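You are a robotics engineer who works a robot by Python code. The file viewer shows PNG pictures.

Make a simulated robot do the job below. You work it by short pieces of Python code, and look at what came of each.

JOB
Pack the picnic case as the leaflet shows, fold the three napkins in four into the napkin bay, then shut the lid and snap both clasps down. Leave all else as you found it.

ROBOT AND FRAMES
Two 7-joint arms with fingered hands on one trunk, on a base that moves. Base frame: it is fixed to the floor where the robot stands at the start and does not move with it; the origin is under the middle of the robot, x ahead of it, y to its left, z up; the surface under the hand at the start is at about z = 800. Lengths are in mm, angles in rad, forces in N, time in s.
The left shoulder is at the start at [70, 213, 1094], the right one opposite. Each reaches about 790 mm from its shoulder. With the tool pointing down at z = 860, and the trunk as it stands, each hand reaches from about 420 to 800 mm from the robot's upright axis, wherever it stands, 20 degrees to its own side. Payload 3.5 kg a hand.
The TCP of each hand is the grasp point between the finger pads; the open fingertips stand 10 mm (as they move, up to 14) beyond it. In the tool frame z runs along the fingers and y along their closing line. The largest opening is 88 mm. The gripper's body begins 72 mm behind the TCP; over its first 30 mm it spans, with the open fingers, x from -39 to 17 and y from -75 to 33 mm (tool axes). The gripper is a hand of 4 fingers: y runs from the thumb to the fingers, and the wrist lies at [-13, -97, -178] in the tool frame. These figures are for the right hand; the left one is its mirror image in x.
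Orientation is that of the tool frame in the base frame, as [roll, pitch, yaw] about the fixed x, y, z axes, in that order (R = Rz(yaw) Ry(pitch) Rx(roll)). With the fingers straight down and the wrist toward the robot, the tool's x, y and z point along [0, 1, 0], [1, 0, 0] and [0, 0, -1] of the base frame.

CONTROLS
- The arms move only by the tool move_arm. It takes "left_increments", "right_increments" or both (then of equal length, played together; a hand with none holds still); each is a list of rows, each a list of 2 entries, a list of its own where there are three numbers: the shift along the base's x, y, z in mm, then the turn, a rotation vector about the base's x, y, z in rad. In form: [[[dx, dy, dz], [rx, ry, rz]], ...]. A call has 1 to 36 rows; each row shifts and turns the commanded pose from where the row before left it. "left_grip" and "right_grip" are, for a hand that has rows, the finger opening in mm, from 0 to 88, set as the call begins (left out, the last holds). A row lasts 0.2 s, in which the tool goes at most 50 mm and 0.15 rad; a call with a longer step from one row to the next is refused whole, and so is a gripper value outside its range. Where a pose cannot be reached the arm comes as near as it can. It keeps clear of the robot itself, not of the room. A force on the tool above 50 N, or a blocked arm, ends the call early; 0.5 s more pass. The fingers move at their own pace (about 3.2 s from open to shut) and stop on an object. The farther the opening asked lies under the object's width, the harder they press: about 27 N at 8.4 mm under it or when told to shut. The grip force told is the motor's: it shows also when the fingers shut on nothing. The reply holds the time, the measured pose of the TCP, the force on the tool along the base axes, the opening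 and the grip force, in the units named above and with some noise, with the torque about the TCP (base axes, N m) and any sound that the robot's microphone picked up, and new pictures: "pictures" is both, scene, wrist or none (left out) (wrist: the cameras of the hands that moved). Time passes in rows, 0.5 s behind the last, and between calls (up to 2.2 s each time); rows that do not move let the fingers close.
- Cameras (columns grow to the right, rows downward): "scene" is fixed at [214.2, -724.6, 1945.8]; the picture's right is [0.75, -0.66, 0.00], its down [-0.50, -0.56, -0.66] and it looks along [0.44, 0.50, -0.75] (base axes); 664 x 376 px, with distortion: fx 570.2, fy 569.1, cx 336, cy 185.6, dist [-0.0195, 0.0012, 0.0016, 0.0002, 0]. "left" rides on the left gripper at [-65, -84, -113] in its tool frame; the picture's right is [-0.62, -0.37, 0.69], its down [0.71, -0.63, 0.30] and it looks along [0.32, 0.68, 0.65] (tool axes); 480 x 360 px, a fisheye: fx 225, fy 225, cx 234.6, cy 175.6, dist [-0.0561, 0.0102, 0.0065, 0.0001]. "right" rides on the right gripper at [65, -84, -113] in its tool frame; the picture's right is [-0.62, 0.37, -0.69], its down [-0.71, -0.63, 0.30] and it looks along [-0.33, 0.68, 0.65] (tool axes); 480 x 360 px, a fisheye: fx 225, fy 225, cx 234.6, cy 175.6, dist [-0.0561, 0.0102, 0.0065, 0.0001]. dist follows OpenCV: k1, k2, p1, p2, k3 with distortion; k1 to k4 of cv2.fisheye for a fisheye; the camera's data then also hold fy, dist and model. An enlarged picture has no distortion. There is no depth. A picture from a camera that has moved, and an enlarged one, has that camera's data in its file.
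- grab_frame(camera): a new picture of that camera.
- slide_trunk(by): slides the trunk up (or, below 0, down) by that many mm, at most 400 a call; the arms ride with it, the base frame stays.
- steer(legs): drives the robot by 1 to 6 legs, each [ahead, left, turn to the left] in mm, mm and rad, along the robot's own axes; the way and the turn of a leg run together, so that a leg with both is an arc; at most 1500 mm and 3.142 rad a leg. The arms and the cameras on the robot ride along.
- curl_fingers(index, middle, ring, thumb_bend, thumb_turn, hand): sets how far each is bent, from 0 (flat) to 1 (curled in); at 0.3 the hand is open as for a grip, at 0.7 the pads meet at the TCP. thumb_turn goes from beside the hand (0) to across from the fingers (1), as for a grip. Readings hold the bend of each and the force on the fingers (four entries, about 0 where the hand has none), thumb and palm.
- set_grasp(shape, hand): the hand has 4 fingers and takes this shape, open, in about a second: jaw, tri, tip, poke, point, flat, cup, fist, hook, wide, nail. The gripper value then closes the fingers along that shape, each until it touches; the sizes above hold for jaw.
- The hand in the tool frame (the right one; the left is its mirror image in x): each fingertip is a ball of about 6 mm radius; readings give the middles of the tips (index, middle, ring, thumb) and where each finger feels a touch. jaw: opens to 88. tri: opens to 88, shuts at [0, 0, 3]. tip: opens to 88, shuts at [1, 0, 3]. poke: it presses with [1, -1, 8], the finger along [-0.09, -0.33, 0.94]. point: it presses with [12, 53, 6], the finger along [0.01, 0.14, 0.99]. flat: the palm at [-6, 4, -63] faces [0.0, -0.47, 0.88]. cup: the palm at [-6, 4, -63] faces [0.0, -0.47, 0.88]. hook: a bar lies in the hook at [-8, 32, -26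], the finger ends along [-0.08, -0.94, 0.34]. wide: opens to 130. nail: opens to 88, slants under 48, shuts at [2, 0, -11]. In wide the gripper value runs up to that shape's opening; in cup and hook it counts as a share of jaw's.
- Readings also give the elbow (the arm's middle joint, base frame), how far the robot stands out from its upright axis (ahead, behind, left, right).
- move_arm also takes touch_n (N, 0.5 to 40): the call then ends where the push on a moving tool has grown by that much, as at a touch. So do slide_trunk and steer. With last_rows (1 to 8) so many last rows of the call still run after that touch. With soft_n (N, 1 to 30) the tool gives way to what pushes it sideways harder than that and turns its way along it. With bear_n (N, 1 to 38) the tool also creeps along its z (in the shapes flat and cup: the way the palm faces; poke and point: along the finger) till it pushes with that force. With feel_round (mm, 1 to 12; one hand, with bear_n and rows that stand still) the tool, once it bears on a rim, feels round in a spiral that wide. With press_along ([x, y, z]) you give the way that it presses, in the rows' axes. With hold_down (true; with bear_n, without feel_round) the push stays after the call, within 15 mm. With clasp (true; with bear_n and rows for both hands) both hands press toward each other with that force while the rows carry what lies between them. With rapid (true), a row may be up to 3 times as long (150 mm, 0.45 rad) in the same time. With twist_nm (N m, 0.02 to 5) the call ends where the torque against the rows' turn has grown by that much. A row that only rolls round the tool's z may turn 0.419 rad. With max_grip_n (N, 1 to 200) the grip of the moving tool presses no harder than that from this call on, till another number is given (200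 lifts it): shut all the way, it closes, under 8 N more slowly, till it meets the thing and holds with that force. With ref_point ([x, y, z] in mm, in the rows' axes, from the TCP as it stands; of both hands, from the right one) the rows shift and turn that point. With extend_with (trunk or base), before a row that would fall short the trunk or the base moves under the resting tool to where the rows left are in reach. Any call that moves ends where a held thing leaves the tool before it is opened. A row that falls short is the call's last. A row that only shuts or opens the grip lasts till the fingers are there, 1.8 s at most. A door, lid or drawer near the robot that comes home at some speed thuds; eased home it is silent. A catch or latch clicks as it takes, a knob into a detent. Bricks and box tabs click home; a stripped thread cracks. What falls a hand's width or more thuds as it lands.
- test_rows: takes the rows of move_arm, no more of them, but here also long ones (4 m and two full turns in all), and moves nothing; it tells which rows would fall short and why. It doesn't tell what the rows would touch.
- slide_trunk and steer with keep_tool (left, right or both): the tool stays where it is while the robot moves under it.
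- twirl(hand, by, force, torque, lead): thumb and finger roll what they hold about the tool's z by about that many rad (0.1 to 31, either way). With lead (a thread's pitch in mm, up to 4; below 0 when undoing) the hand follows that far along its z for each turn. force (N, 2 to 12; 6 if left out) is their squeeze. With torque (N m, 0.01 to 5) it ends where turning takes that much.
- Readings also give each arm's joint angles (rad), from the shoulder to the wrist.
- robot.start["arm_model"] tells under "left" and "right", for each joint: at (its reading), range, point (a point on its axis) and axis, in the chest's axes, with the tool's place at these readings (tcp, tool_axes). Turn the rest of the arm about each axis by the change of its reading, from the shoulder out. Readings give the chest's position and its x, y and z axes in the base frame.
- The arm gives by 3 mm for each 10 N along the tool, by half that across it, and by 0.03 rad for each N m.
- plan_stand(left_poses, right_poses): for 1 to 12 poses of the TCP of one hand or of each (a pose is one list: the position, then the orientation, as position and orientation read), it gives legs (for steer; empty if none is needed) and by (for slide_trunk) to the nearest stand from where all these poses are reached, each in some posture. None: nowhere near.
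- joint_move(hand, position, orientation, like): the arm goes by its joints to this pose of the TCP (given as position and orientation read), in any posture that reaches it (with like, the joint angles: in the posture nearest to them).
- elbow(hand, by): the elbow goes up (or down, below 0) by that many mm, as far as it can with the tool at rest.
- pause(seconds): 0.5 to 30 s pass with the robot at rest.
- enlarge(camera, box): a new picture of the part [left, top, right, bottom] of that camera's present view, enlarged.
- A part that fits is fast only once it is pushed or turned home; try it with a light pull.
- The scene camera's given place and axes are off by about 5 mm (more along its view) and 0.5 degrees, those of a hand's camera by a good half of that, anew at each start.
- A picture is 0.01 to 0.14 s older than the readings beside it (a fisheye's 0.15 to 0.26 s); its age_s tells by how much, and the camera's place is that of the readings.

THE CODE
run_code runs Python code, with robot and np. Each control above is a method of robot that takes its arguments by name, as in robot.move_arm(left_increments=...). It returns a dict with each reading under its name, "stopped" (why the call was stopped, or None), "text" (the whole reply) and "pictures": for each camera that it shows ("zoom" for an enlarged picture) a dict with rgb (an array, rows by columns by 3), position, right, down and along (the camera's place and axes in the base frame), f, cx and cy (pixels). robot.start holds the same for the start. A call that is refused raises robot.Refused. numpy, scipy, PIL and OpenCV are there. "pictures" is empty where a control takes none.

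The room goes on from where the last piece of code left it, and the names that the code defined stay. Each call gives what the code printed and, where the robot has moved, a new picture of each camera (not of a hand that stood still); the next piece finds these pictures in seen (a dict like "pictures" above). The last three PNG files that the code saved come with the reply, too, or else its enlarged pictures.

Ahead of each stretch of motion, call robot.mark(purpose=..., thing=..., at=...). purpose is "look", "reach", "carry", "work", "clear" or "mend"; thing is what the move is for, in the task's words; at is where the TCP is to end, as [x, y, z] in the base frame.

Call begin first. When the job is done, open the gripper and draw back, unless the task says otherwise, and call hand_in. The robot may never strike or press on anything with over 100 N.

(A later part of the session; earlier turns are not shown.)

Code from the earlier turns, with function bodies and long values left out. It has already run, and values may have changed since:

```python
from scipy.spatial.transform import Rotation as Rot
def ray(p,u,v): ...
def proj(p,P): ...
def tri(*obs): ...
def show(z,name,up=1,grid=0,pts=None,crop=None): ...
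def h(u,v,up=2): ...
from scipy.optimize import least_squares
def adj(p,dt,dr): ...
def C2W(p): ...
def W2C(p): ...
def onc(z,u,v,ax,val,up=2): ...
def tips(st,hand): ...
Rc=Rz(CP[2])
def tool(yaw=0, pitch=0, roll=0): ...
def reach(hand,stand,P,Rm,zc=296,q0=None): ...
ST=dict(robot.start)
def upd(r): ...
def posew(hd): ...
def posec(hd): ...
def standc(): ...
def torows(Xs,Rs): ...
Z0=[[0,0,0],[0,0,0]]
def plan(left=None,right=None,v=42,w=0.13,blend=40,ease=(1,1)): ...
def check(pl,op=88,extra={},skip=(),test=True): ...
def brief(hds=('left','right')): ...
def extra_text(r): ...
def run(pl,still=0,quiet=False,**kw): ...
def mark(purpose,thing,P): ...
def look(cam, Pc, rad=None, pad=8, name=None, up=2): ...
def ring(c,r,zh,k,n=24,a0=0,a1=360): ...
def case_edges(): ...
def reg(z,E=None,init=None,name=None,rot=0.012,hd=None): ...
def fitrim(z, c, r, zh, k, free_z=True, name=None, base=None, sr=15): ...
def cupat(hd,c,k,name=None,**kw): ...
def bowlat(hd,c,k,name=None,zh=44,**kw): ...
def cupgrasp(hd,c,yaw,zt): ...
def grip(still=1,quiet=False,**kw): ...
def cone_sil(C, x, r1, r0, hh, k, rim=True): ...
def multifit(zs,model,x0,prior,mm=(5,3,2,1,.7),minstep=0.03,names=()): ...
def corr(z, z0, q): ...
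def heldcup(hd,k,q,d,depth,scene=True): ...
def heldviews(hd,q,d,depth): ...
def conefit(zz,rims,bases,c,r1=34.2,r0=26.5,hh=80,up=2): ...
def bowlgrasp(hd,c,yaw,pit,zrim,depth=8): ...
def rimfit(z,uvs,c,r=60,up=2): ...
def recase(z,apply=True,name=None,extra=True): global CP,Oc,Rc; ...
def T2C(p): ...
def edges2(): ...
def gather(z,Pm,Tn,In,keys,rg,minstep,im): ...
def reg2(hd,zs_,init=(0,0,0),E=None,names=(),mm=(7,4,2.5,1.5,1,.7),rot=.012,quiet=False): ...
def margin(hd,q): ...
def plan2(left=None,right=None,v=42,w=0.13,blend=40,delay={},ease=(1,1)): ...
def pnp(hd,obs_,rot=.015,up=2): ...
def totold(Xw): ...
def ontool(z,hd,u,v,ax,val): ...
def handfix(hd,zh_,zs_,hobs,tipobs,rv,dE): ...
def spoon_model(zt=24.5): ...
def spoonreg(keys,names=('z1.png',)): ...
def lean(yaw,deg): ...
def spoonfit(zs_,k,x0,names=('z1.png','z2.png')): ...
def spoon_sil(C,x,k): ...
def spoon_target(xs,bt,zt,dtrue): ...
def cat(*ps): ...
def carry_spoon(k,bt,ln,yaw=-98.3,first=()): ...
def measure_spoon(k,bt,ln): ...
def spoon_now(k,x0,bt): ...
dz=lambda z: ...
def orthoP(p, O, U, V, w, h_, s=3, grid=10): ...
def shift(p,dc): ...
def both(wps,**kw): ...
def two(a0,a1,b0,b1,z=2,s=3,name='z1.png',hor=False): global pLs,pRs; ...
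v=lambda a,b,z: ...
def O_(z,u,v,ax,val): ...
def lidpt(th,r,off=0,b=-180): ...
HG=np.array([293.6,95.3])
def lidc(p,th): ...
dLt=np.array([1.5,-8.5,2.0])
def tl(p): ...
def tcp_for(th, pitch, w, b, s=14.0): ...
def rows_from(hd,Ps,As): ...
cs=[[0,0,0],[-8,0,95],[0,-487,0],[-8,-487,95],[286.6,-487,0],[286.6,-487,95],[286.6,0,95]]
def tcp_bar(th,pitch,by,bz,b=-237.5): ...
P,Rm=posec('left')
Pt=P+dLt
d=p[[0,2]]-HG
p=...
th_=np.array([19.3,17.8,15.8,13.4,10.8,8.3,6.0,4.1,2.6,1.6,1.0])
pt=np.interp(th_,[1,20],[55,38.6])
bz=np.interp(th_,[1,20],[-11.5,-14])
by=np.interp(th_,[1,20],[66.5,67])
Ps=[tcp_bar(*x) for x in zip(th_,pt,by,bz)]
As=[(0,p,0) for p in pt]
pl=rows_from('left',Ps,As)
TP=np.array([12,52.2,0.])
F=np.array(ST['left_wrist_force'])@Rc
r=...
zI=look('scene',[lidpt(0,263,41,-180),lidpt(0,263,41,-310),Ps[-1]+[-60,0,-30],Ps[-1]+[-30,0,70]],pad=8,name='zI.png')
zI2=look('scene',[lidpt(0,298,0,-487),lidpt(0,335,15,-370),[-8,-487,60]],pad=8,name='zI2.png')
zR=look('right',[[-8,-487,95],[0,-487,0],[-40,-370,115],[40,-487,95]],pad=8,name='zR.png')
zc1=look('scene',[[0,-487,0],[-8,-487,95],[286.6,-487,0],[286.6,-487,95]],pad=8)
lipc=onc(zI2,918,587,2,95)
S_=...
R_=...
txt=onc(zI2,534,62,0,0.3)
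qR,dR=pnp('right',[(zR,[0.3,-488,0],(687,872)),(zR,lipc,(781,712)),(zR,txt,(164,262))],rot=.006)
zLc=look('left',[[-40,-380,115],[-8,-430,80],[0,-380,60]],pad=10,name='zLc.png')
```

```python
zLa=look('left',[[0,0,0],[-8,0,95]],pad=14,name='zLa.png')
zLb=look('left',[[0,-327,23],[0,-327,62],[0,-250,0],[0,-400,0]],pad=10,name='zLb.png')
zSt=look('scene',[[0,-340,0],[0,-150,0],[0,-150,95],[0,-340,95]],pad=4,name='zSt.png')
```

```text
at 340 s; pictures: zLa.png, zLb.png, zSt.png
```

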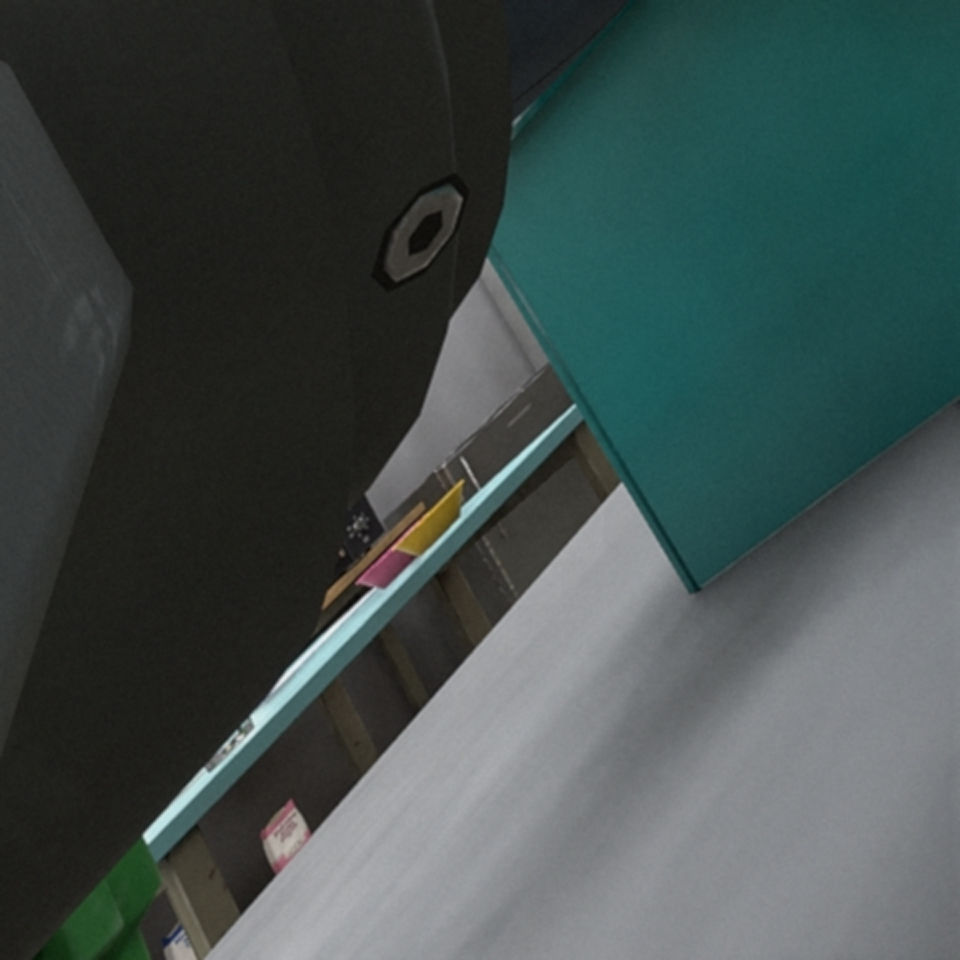

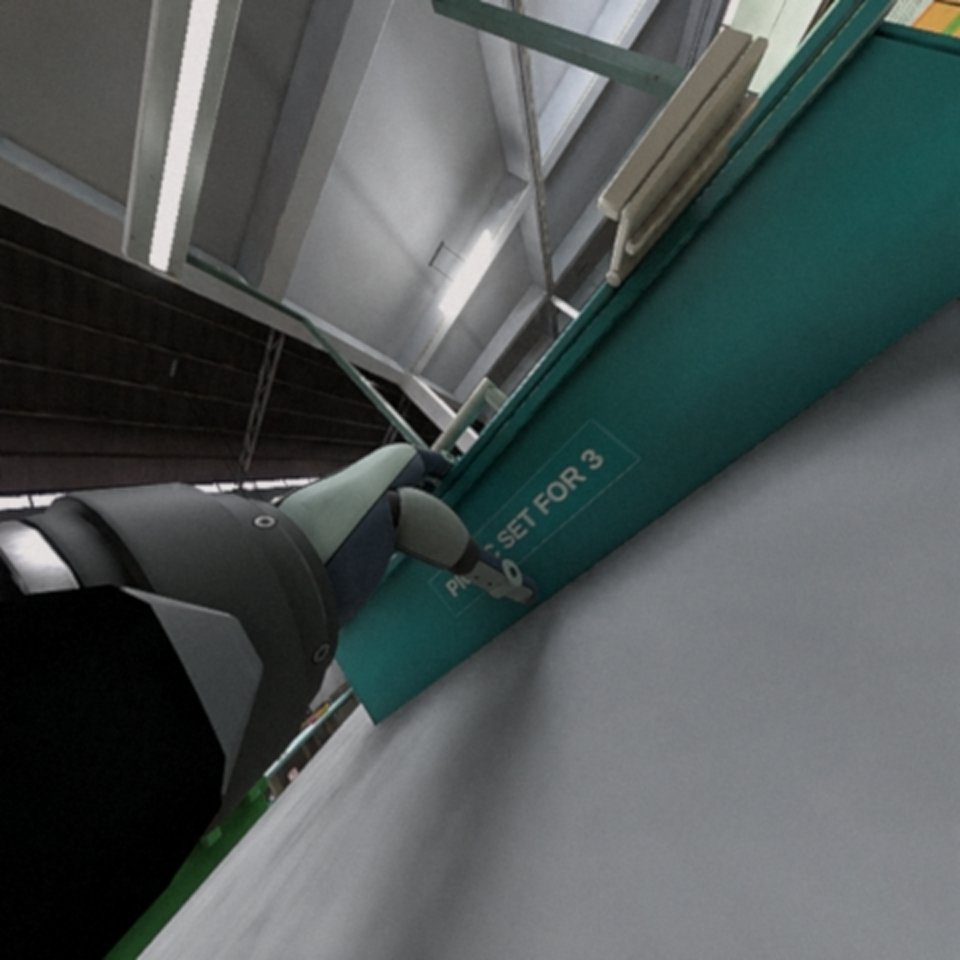

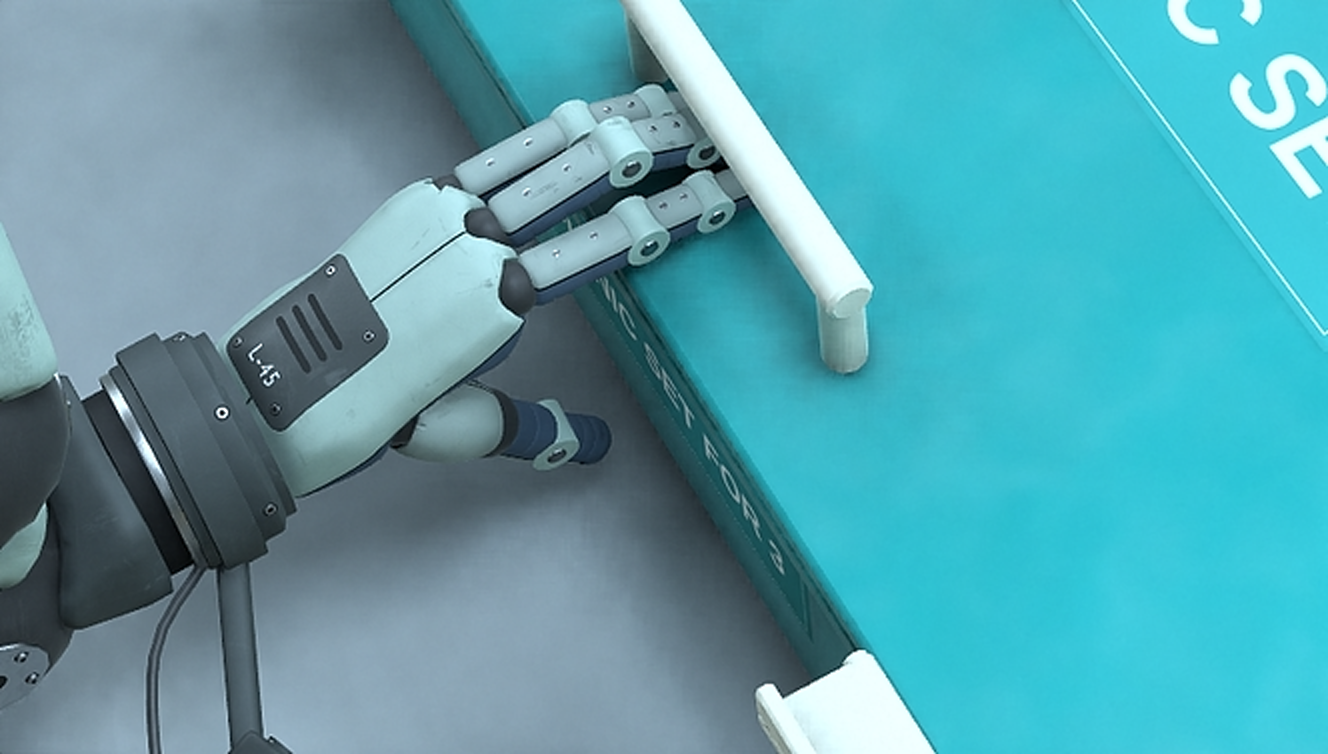

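```python
PTS={'c0':([0,0,0],[.5,1,.3],[('L',zLa,(693,592))]),
 'c1':([0.3,-488,0],[.7,1,.3],[('R',zR,(687,872)),('S',zc1,(248,725))]),
 'txtBR':([.2,-327,23],[.5,9,9],[('S',zI2,(534,62)),('L',zLb,(640,458)),('R',zR,(164,262))]),
 'txtTR':([.2,-327,60],[.5,9,20],[('L',zLb,(591,420)),('R',zR,(153,117))]),
 'lip':([-8,-488,94],[2,2,3],[('S',zI2,(918,587)),('R',zR,(781,712))]),
 'tabL':([-38,-381,115],[9,9,9],[('L',zLc,(84,484)),('S',zI2,(458,129)),('R',zR,(194,120))]),
 'tabR':([-38,-431,115],[9,9,9],[('L',zLc,(385,68)),('S',zI2,(592,345)),('R',zR,(457,413))]),
 'flapR':([-38,-431,102],[9,9,9],[('L',zLc,(490,100)),('S',zI2,(595,384)),('R',zR,(458,473))]),
 'ribR':([-27,-431,95],[9,9,9],[('L',zLc,(468,240)),('S',zI2,(652,368)),('R',zR,(503,483))]),
 'barR':([-10,-431,99],[9,9,9],[('S',zI2,(738,318)),('R',zR,(585,459))]),
 'barL':([-10,-381,99],[9,9,9],[('L',zLc,(114,680))])}
ks=list(PTS)
def rr(x):
    out=[]; X={k:np.array(PTS[k][0])+x[12+3*i:15+3*i] for i,k in enumerate(ks)}
    for i,k in enumerate(ks):
        out+=list(x[12+3*i:15+3*i]/PTS[k][1])
        for c,z,uv in PTS[k][2]:
            zz=z if c=='S' else adj(z,*(x[0:3],x[3:6]) if c=='L' else (x[6:9],x[9:12]))
            o,d=ray(zz,*h(*uv)); w=C2W(X[k])-o; out+=list((w-d*(w@d))/.6)
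    out+=list((X['barL']-X['barR']-[0,50,0])/[.3,1,.3])+[(X['txtBR'][1]-X['txtTR'][1])/.3]
    return np.r_[out,x[0:3]/8,x[3:6]/.008,x[6:9]/8,x[9:12]/.008]
s_=least_squares(rr,np.zeros(12+3*len(ks)),loss='soft_l1',x_scale=[1,1,1,.005,.005,.005]*2+[1]*3*len(ks)); x=s_.x
for i,k in enumerate(ks): print(k,np.array(PTS[k][0])+x[12+3*i:15+3*i])
print('cost',s_.cost)
for hd,z,xx in (('left',zLc,x[:6]),('right',zR,x[6:12])):
    q_=adj(z,xx[:3],xx[3:]); P=posew(hd)[0]; d=(q_['position']+Rot.from_rotvec(xx[3:]).apply(P-z['position'])-P)@Rc; print(hd,d,np.degrees(xx[3:]@Rc))
    if hd=='left': qL=q_
print('lip bottom edge z',onc(corr(zLc,None,qL),560,290,0,-8),'lid/lip gap',onc(corr(zLc,None,qL),560,178,0,-7),'lid top',onc(corr(zLc,None,qL),560,118,0,-6))
```

```text
c0 [-0.   0.1  0. ]
c1 [   0.7 -488.2    0. ]
txtBR [  -0.  -328.2   27.3]
txtTR [   0.  -328.1   60. ]
lip [  -7.2 -487.1   89.2]
tabL [ -38.6 -381.   113. ]
tabR [ -38.5 -428.7  112.4]
flapR [ -37.8 -429.5   99.2]
ribR [ -27.1 -429.7   94. ]
barR [ -10.3 -431.1   99. ]
barL [ -10.3 -379.7   99. ]
cost 11.821952623890091
left [ -2.2 -11.8  -2. ] [-0.6  0.1 -0.4]
right [-4.6 -6.1 -6.8] [-0.7  0.1 -0.5]
lip bottom edge z [  -8.  -448.8   84. ] lid/lip gap [  -7.  -460.5   95.9] lid top [  -6.  -467.3  102.4]
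at 340 s; pictures: none, as the robot has not moved
```

```python
dRt=np.array([-4.6,-6.5,-4.0])
R_=tool(15,12,0); Pa=np.array([-25,-405.5,130])-R_@TP-dRt
mark('reach','right clasp',Pa)
r=upd(robot.set_grasp(shape='point',hand='right')); print(ST['right_fingertips'],ST['right_bend'])
TP=np.array(ST['right_fingertips'][0]); Pa=np.array([-25,-405.5,130])-R_@TP-dRt
pl=plan(right=[(Pa+[0,-45,22],(12,10,0),40),(Pa,(15,12,0),0)],v=36); check(pl,49,skip=('lid',))
r=run(pl); brief(['left']); print(ST['right_fingertips'],[W2C(t) for t in tips(ST,'right')])
zS=look('scene',[[-8,-487,95],[-45,-370,100],[-25,-405,160],[-8,-487,60]],pad=8,name='zS.png')
zR=look('right',[[-45,-370,100],[-45,-440,100],[0,-440,90],[0,-370,140]],pad=12,name='zR.png')
zLc=look('left',[[-45,-380,140],[-8,-440,80],[0,-380,60],[-45,-430,140]],pad=10,name='zLc.png')
```

```text
[[11.7, 57.2, -2.4], [-7.8, -7.0, -43.0], [-21.3, -9.2, -47.9], [15.1, 27.2, -21.6]] [0.25, 0.96, 0.96, 0.97, 0.6]
right rows 7 ikerr 0 [2.29, 0.2, 0.88, 2.16, 0.79, 0.51, 0.01] {'front': (33, 12, 7), 'rightw': (51, 12, 5), 'table': (104, 0, 7), 'div': (130, 4, 7)}
every row is in reach
right fingertips at the last pose, as now bent (base frame): [[543.0, -249.0, 930.0], [476.0, -274.0, 959.0], [474.0, -287.0, 964.0], [512.0, -249.0, 945.0]]
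>> left_touch: [[-5.2, 45.6, 3.9], [8.9, 47.5, 5.7], [23.4, 45.0, 2.6], -]
right joints allow a turn about the tool's z of: [1.396, -3.142]
right P [ -69.6 -423.9  119.5] ang [15.  11.8 -0.1] w 0.0 gf 0.0 F [-0.   0.2 -0.3] ff [0.1, 0.1, 0.1, 0.0, 0.1, 0.0] q [2.31, 0.18, 0.89, 2.15, 0.8, 0.5, 0.04]
t 344.3 stopped None stand [-553.2 -399.6    0.2] chest z 1096.2
left P [   2.6 -228.3   65.8] ang [ 0.3 57.4 -0.2] w 80.6 gf 0.1 F [ 1.7 -0.2 17.9] ff [8.5, 9.7, 0.8, 0.0, 0.0, 0.0] q [1.9, 0.14, 0.26, 2.04, 0.34, 1.77, 0.05]
t 344.3 stopped None stand [-553.2 -399.6    0.2] chest z 1096.2
[[12.6, 52.7, 0.1], [-7.4, -5.5, -48.1], [-20.6, -8.2, -53.6], [15.3, 26.6, -22.9]] [array([ -23. , -398.4,  130.1]), array([ -82.3, -434.9,  165.5]), array([ -82.6, -448.6,  170.3]), array([ -52.9, -403.5,  147.3])]
at 345 s; pictures: scene, right, left, zS.png, zR.png, zLc.png
```

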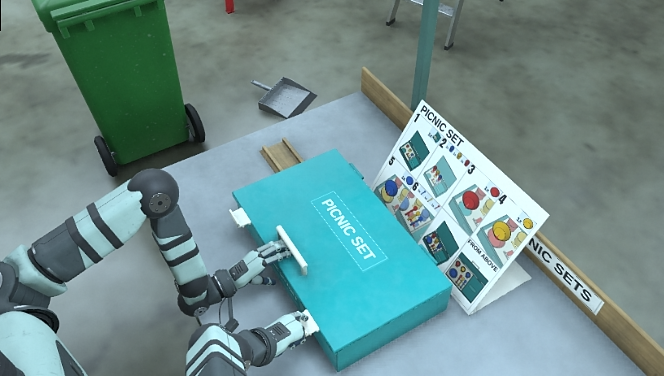

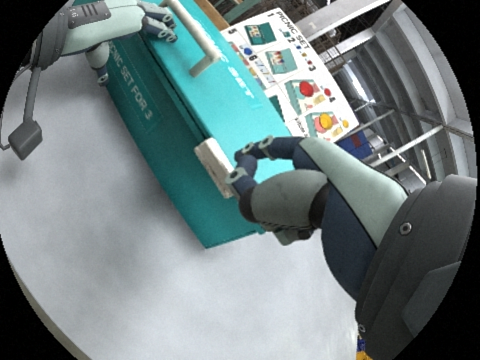

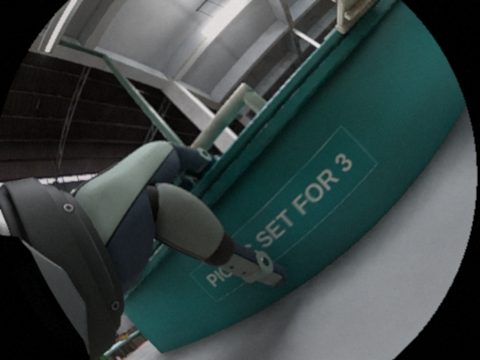

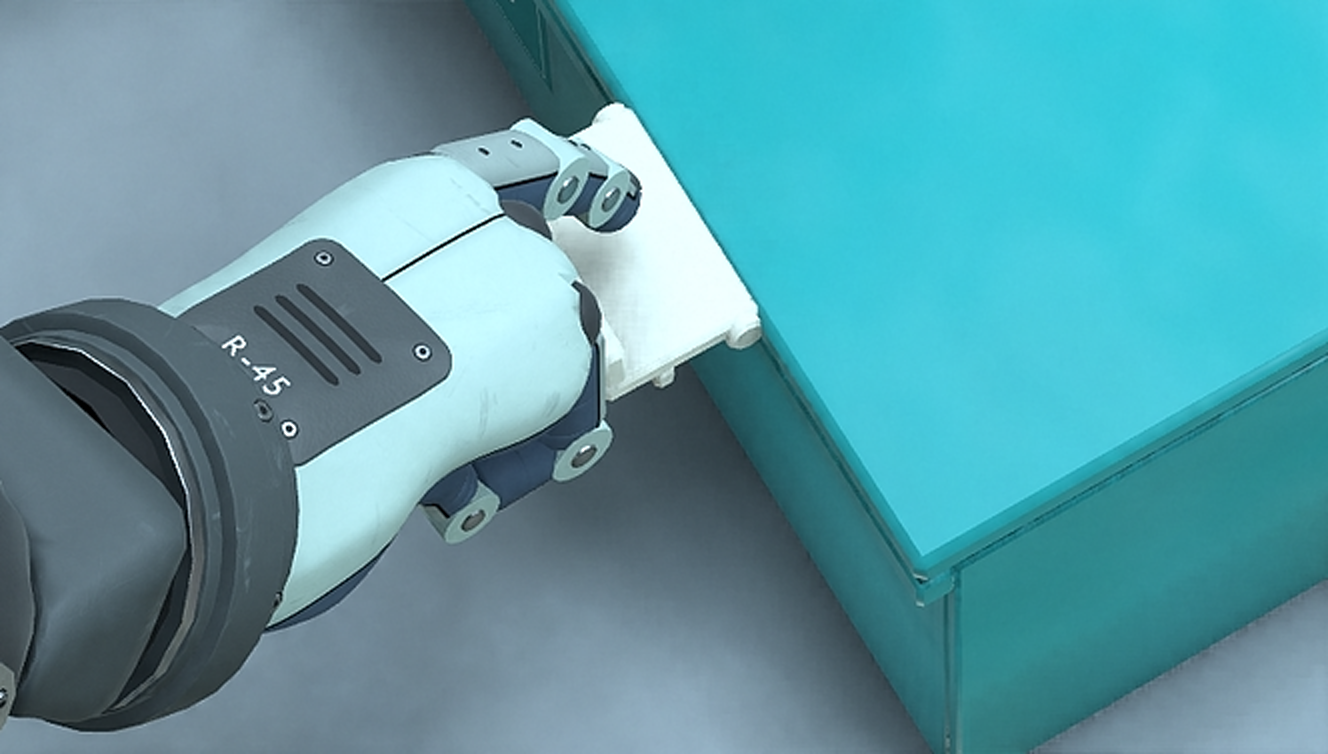

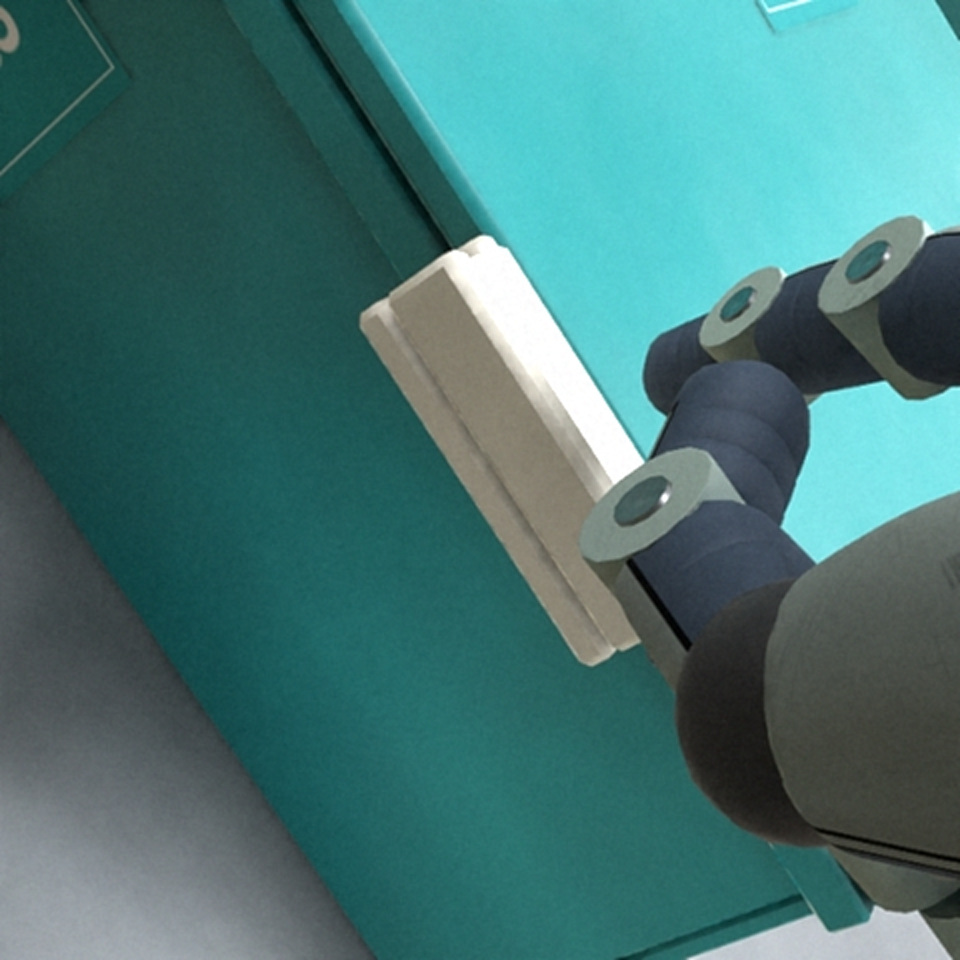

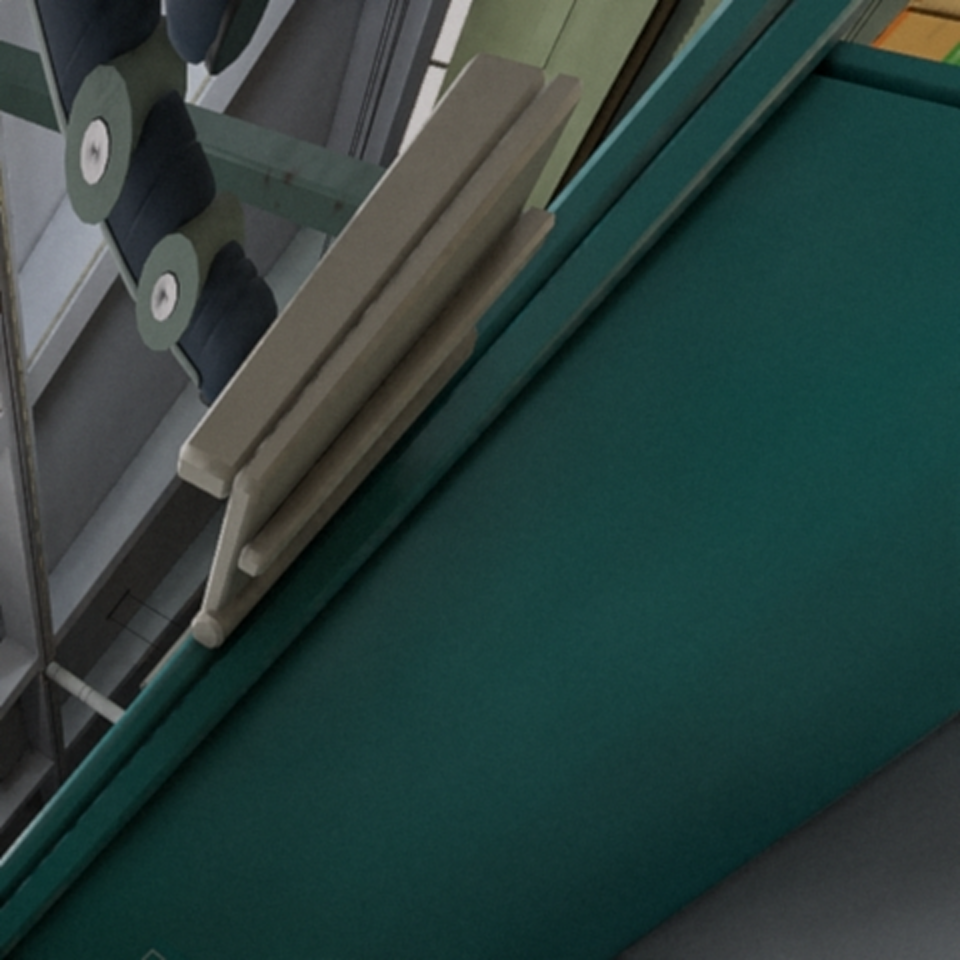

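```python
zRb=look('right',[[0,-488,0],[0,-328,27]],pad=10,name='zRb.png')
qR,dR=pnp('right',[(zR,[-38.6,-381,113],(443,260)),(zR,[-37.8,-380.5,99.2],(360,322)),(zR,[-37.8,-429.5,99.2],(590,665)),(zR,[0,-328.1,60],(113,67)),(zR,[-7.5,-488,84],(830,930))],rot=.008)
X,e=tri((zS,*h(611,202)),(qR,*h(683,372))); told=W2C(tips(ST,'right')[0]); print('tip',W2C(X),e,'told',told,W2C(X)-told)
print('barrel in zS',onc(zS,745,335,1,-431.1))
P,Rm=posec('right'); o=W2C(zR['position']); 
tw=posew('right')[0]+posew('right')[1]@np.array(ST['right_fingertips'][0]); print('told tip px',proj(zR,tw[None])*2)
qL2,dL2=pnp('left',[(zLc,[-38.6,-381,113],(183,450)),(zLc,[-38.5,-428.7,112.4],(474,57)),(zLc,[-37.8,-429.5,99.2],(580,82)),(zLc,[-10.3,-379.7,99],(207,630)),(zLc,[-27.1,-429.7,94],(553,220))],rot=.008)
Xd,e=tri((qL2,*h(164,296)),(qR,*h(738,302))); print('DIP disc',W2C(Xd),e)
Xd,e=tri((qL2,*h(95,152)),(qR,*h(868,261))); print('PIP disc',W2C(Xd),e)
print('DIP far disc from scene',onc(zS,610,200,1,-411),'PIP',onc(zS,567,188,1,-412))
```

```text
right true-told [-0.2 -9.4 -8. ] rot [-0.05, 0.8, -1.16] res [0.2 0.7 0.8 0.4 0.8]
tip [ -24.1 -406.3  123.1] [0.1, 0.1] told [ -23.  -398.4  130.1] [-1.2 -8.  -7. ]
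barrel in zS [ -10.8 -431.1   99.7]
told tip px [[687.5 390.4]]
left true-told [ -2.4 -11.9  -0.3] rot [-0.21, 0.07, -0.25] res [0.3 0.4 0.2 0.4 0.6]
DIP disc [ -31.7 -402.5  137.1] [0.1, 0.1]
PIP disc [ -41.4 -405.3  155.3] [0.1, 0.1]
DIP far disc from scene [ -26.4 -411.   133.3] PIP [ -35.  -412.   147.2]
at 345 s; pictures: zRb.png
```

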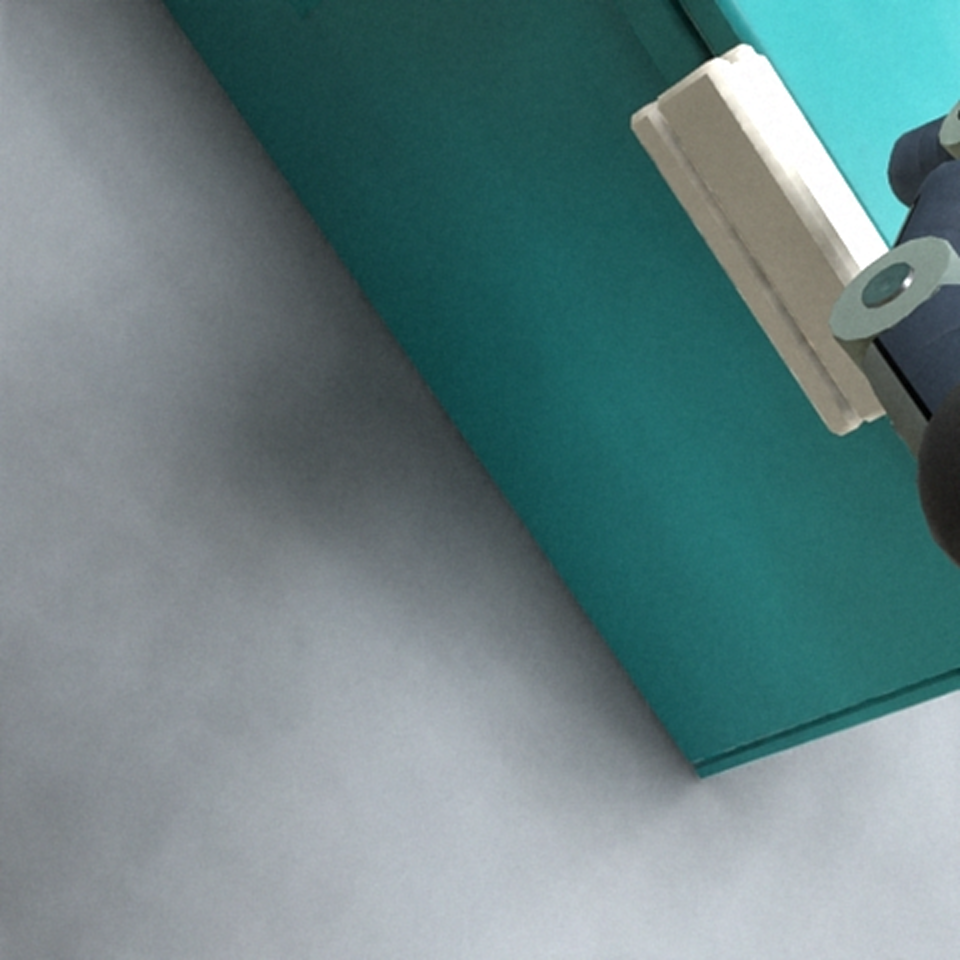

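```python
TP=np.array([12.4,52.6,0.1]); dRt=np.array([-1.5,-8,-7.0]); BH=np.array([-10.3,99.])
def tipflap(psi,rho,b,off=7.7):
    t=np.radians(psi); p=BH+rho*np.array([-np.cos(t),-np.sin(t)])+off*np.array([-np.sin(t),np.cos(t)]); return np.array([p[0],b,p[1]])
psis=[-4,8,20,32,44,56,67,77,85,91]; rhos=np.interp(psis,[-4,20,45,90],[14.3,16,17.5,18.5])
Ts=[np.array([-24.4,-406.3,z]) for z in(118,113)]+[tipflap(p,r_,-406.3) for p,r_ in zip(psis,rhos)]
As=[(15,p,0) for p in np.linspace(12.3,20,len(Ts))]
Ps=[T-tool(*a)@TP-dRt for T,a in zip(Ts,As)]
pl=rows_from('right',Ps,As); print(np.array(Ts)); print(robot.test_rows(right_increments=torows(*pl['right']))['text'])
mark('work','right clasp',Ps[-1])
r=run(pl,touch_n=8); brief(['left']); print(ST['right_fingertips'][0],W2C(tips(ST,'right')[0])+dRt)
zS=look('scene',[[-8,-487,95],[-45,-370,100],[-25,-405,160],[-8,-487,60]],pad=8,name='zS.png')
zR=look('right',[[-35,-370,60],[-35,-440,60],[0,-440,105],[0,-370,105]],pad=14,name='zR.png')
zLc=look('left',[[-45,-380,110],[-8,-440,60],[0,-370,60],[-45,-430,110]],pad=10,name='zLc.png')
```

```text
[[ -24.4 -406.3  118. ]
 [ -24.4 -406.3  113. ]
 [ -24.  -406.3  107.7]
 [ -26.4 -406.3  104.5]
 [ -28.  -406.3  100.8]
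 [ -28.6 -406.3   96.7]
 [ -28.2 -406.3   92.4]
 [ -26.6 -406.3   88.6]
 [ -24.4 -406.3   85.4]
 [ -21.9 -406.3   83. ]
 [ -19.6 -406.3   81.4]
 [ -17.7 -406.3   80.4]]
every row is in reach
right fingertips at the last pose, as now bent (base frame): [[549.0, -250.0, 886.0], [479.0, -276.0, 911.0], [476.0, -289.0, 915.0], [516.0, -250.0, 898.0]]
>> left_touch: [[-5.0, 45.9, 4.7], [8.6, 47.0, 5.5], -, -]
right_touch: [[8.9, 52.5, 6.0], -, -, -]
right joints allow a turn about the tool's z of: [1.92, 0.0]
right P [ -62.6 -423.2   70.8] ang [15.2 20.4  0.2] w 80.6 gf 0.1 F [-5.6 -0.3  1.8] ff [6.0, 0.1, 0.0, 0.0, 0.0, 0.0] q [2.14, 0.1, 0.78, 2.16, 0.75, 0.86, 0.07]
t 348.4 stopped None stand [-553.2 -399.6    0.2] chest z 1095.9
left P [   2.2 -228.2   65.4] ang [ 0.4 57.2 -0.3] w 85.4 gf 0.1 F [ 2.   0.4 16.6] ff [8.5, 9.0, 0.2, 0.0, 0.0, 0.0] q [1.9, 0.14, 0.26, 2.03, 0.34, 1.76, 0.05]
t 348.4 stopped None stand [-553.2 -399.6    0.2] chest z 1095.9
[13.0, 48.9, 1.4] [ -22.8 -406.5   79.5]
at 348 s; pictures: scene, right, zS.png, zR.png, zLc.png
```

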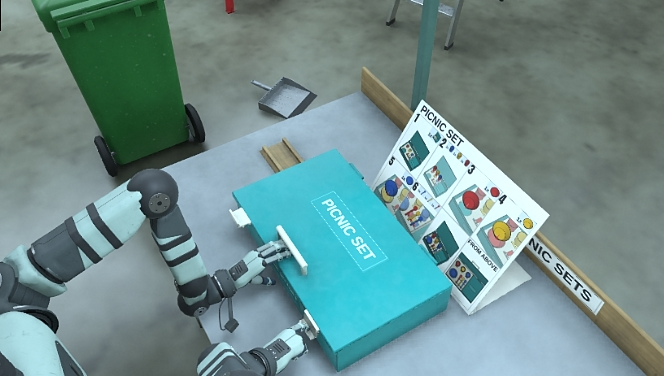

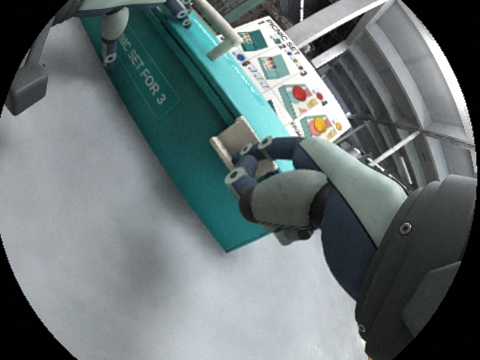

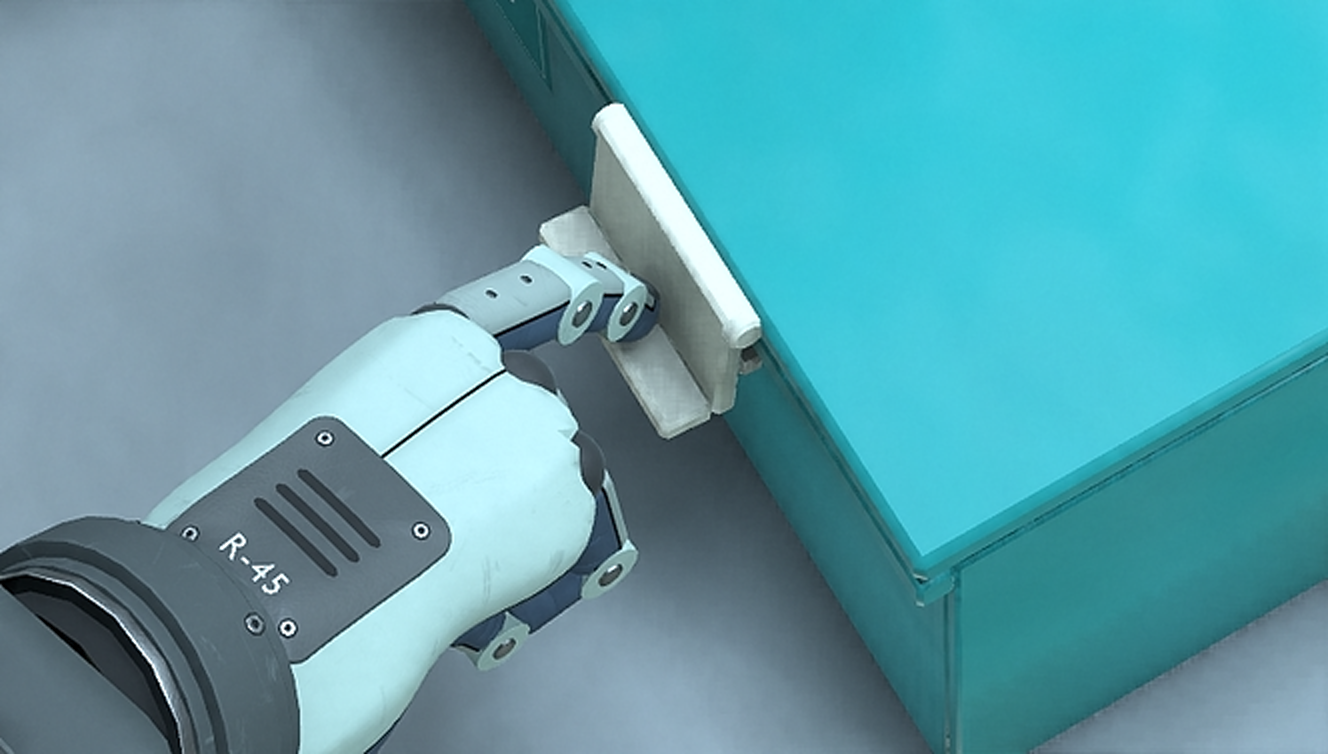

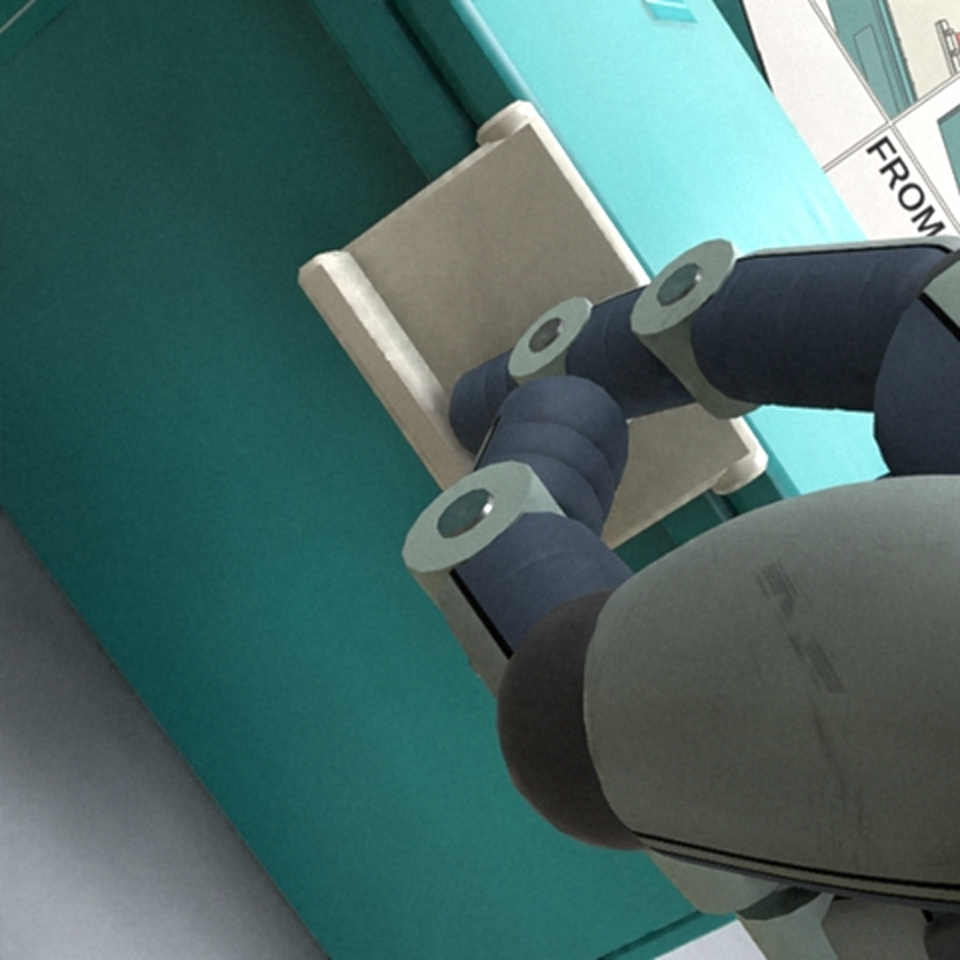

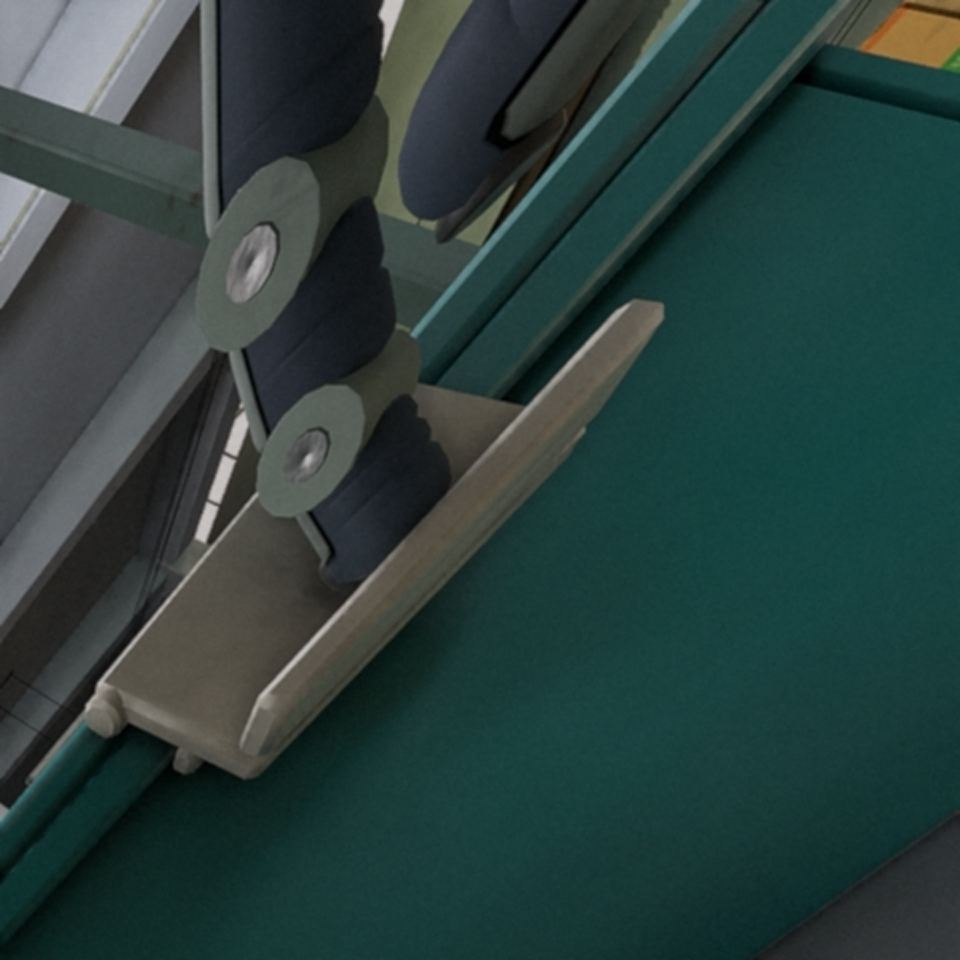

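```python
def psi_of(z,uvb,uve,b):
    B_=onc(z,*uvb,1,b-.5); E_=onc(z,*uve,1,b+.5); d=E_-B_; return B_,E_,np.degrees(np.arctan2(-d[2],-d[0]))
print(psi_of(zS,(745,335),(722,411),-430.5))
pa=Rc@np.array([0.68,0.05,-0.73])
r=upd(robot.move_arm(right_increments=[Z0]*6,bear_n=20,press_along=[float(x) for x in pa/np.linalg.norm(pa)])); extra_text(r); brief(); print(ST['right_fingertips'][0],W2C(tips(ST,'right')[0])+dRt)
zS=look('scene',[[-8,-487,95],[-45,-370,100],[-25,-405,160],[-8,-487,60]],pad=8,name='zS.png')
zLc=look('left',[[-45,-380,110],[-8,-440,60],[0,-370,60],[-45,-430,110]],pad=10,name='zLc.png')
```

```text
(array([ -10.7, -431. ,   99.5]), array([ -16. , -430. ,   73.5]), np.float64(78.50880632772628))
>> left_touch: [[-5.4, 47.2, 3.9], [10.2, 47.8, 4.8], [23.1, 45.7, 2.8], -]
right_touch: [[9.5, 53.7, 4.3], -, -, -]
right joints allow a turn about the tool's z of: [1.92, 0.0]
heard: click
left P [   1.7 -228.4   65. ] ang [ 0.3 57.3 -0.1] w 85.4 gf 0.1 F [ 4.2 -0.1 17.2] ff [8.1, 9.7, 0.5, 0.0, 0.0, 0.0] q [1.9, 0.14, 0.26, 2.02, 0.34, 1.76, 0.05]
right P [ -60.7 -422.8   66.3] ang [15.6 21.2  0.4] w 80.6 gf 0.1 F [-15.9  -2.4   7.8] ff [19.2, 0.0, 0.0, 0.0, 0.0, 0.0] q [2.12, 0.1, 0.76, 2.15, 0.7, 0.89, 0.02]
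t 350.1 stopped None stand [-553.2 -399.6    0.2] chest z 1096.1
[11.7, 49.9, -0.1] [ -20.6 -407.    77.5]
at 350 s; pictures: scene, right, zS.png, zLc.png
```

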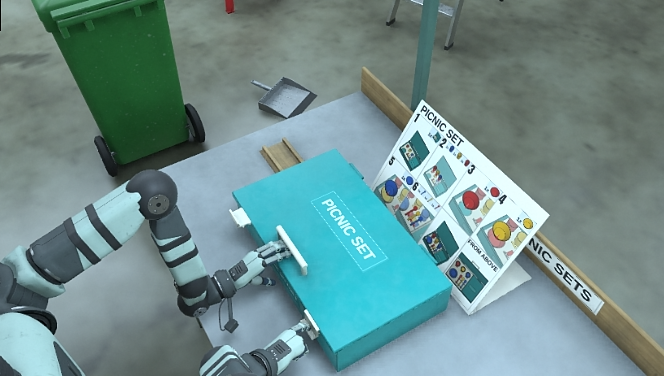

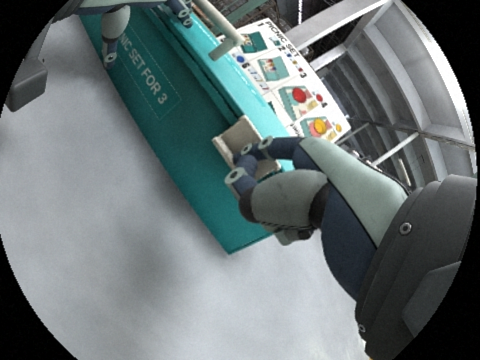

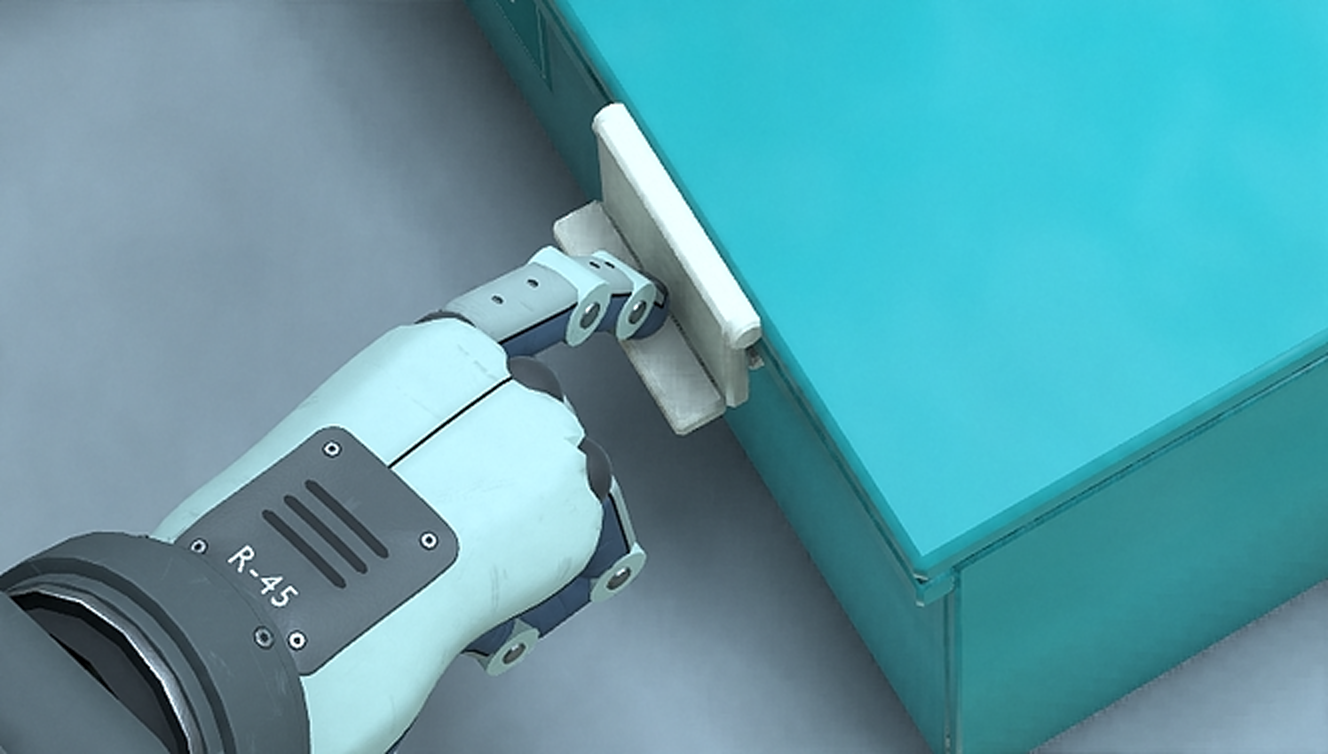

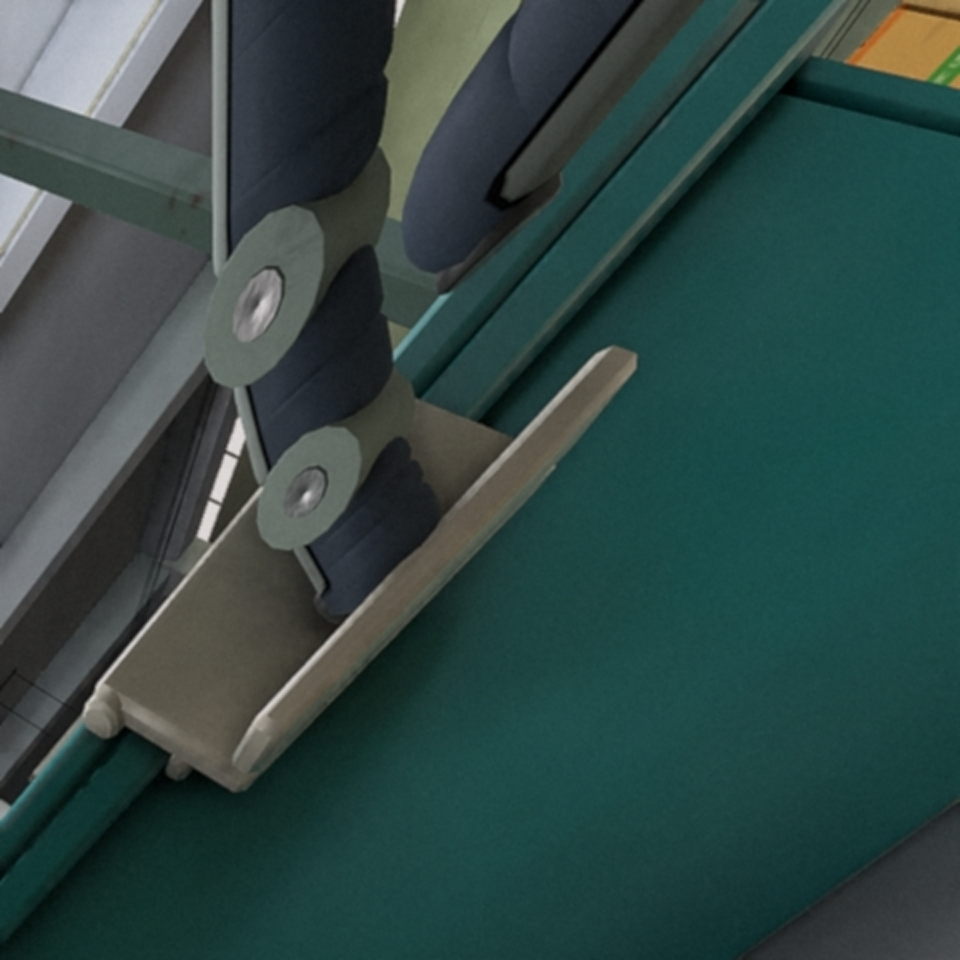

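```python
TPL=np.array([-12.4,52.6,0.1]); dL2=np.array([-1.0,-10.5,0.5])
PL,RL=posec('left'); PR,RR=posec('right')
for yaw in (-10,0,10):
  for nm,X,p_ in (('above',[-25,-84,142],12),('end',[-18,-84,79],21)):
    R_=tool(yaw,p_,0); Pq=np.array(X)-R_@TPL-dL2
    q,e,er,arm=reach('left',standc(),Pq,R_,296,np.array(ST['left_joint angles'])); print('L',yaw,nm,Pq,round(e),round(er,2),np.round(q,2).tolist())
for yaw in (20,30,40):
    R_=tool(yaw,-6,0); Pq=np.array([32,-342,107])-R_@TP-dRt
    q,e,er,arm=reach('right',standc(),Pq,R_,296,np.array(ST['right_joint angles'])); print('R',yaw,Pq,round(e),round(er,2),np.round(q,2).tolist(),'cam',Pq+R_@[65,-84,-113])
zLS=look('scene',[[-8,0,95],[-45,-50,100],[-45,-130,120],[10,-130,90]],pad=8,name='zLS.png')
```

```text
L -10 above [-72.5 -52.4 130.7] 8 0.02 [0.73, -0.25, -2.34, 2.14, -0.0, 1.96, 2.2]
L -10 end [-63.2 -52.8  59.7] 0 0.0 [1.49, -0.31, -0.97, 2.03, 1.37, 1.9, 2.28]
L 0 above [-75.5 -61.1 130.7] 0 0.0 [2.36, -0.14, -0.89, 2.2, -1.02, 0.43, -0.39]
L 0 end [-66.1 -61.1  59.7] 11 0.04 [1.51, -0.35, -0.89, 2.14, 1.42, 1.76, 2.35]
L 10 above [-76.8 -70.2 130.7] 0 0.0 [2.68, 0.13, -0.4, 2.28, -0.25, 0.45, -0.23]
L 10 end [-67.5 -69.8  59.7] 0 0.0 [2.06, -0.26, -0.8, 2.24, -0.89, 0.98, -0.11]
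R 20 [ -11.4 -363.5  119.6] 0 0.0 [2.2, -0.01, 0.88, 1.52, 0.71, -0.14, -0.3] cam [-101.  -327.   240.8]
R 30 [  -5.6 -370.9  119.6] 0 0.0 [2.2, 0.03, 0.82, 1.52, 0.57, -0.2, -0.47] cam [-100.2 -350.5  240.8]
R 40 [   1.4 -377.1  119.6] 0 0.0 [2.19, 0.06, 0.76, 1.48, 0.44, -0.28, -0.65] cam [ -95.3 -373.4  240.8]
at 350 s; pictures: zLS.png
```

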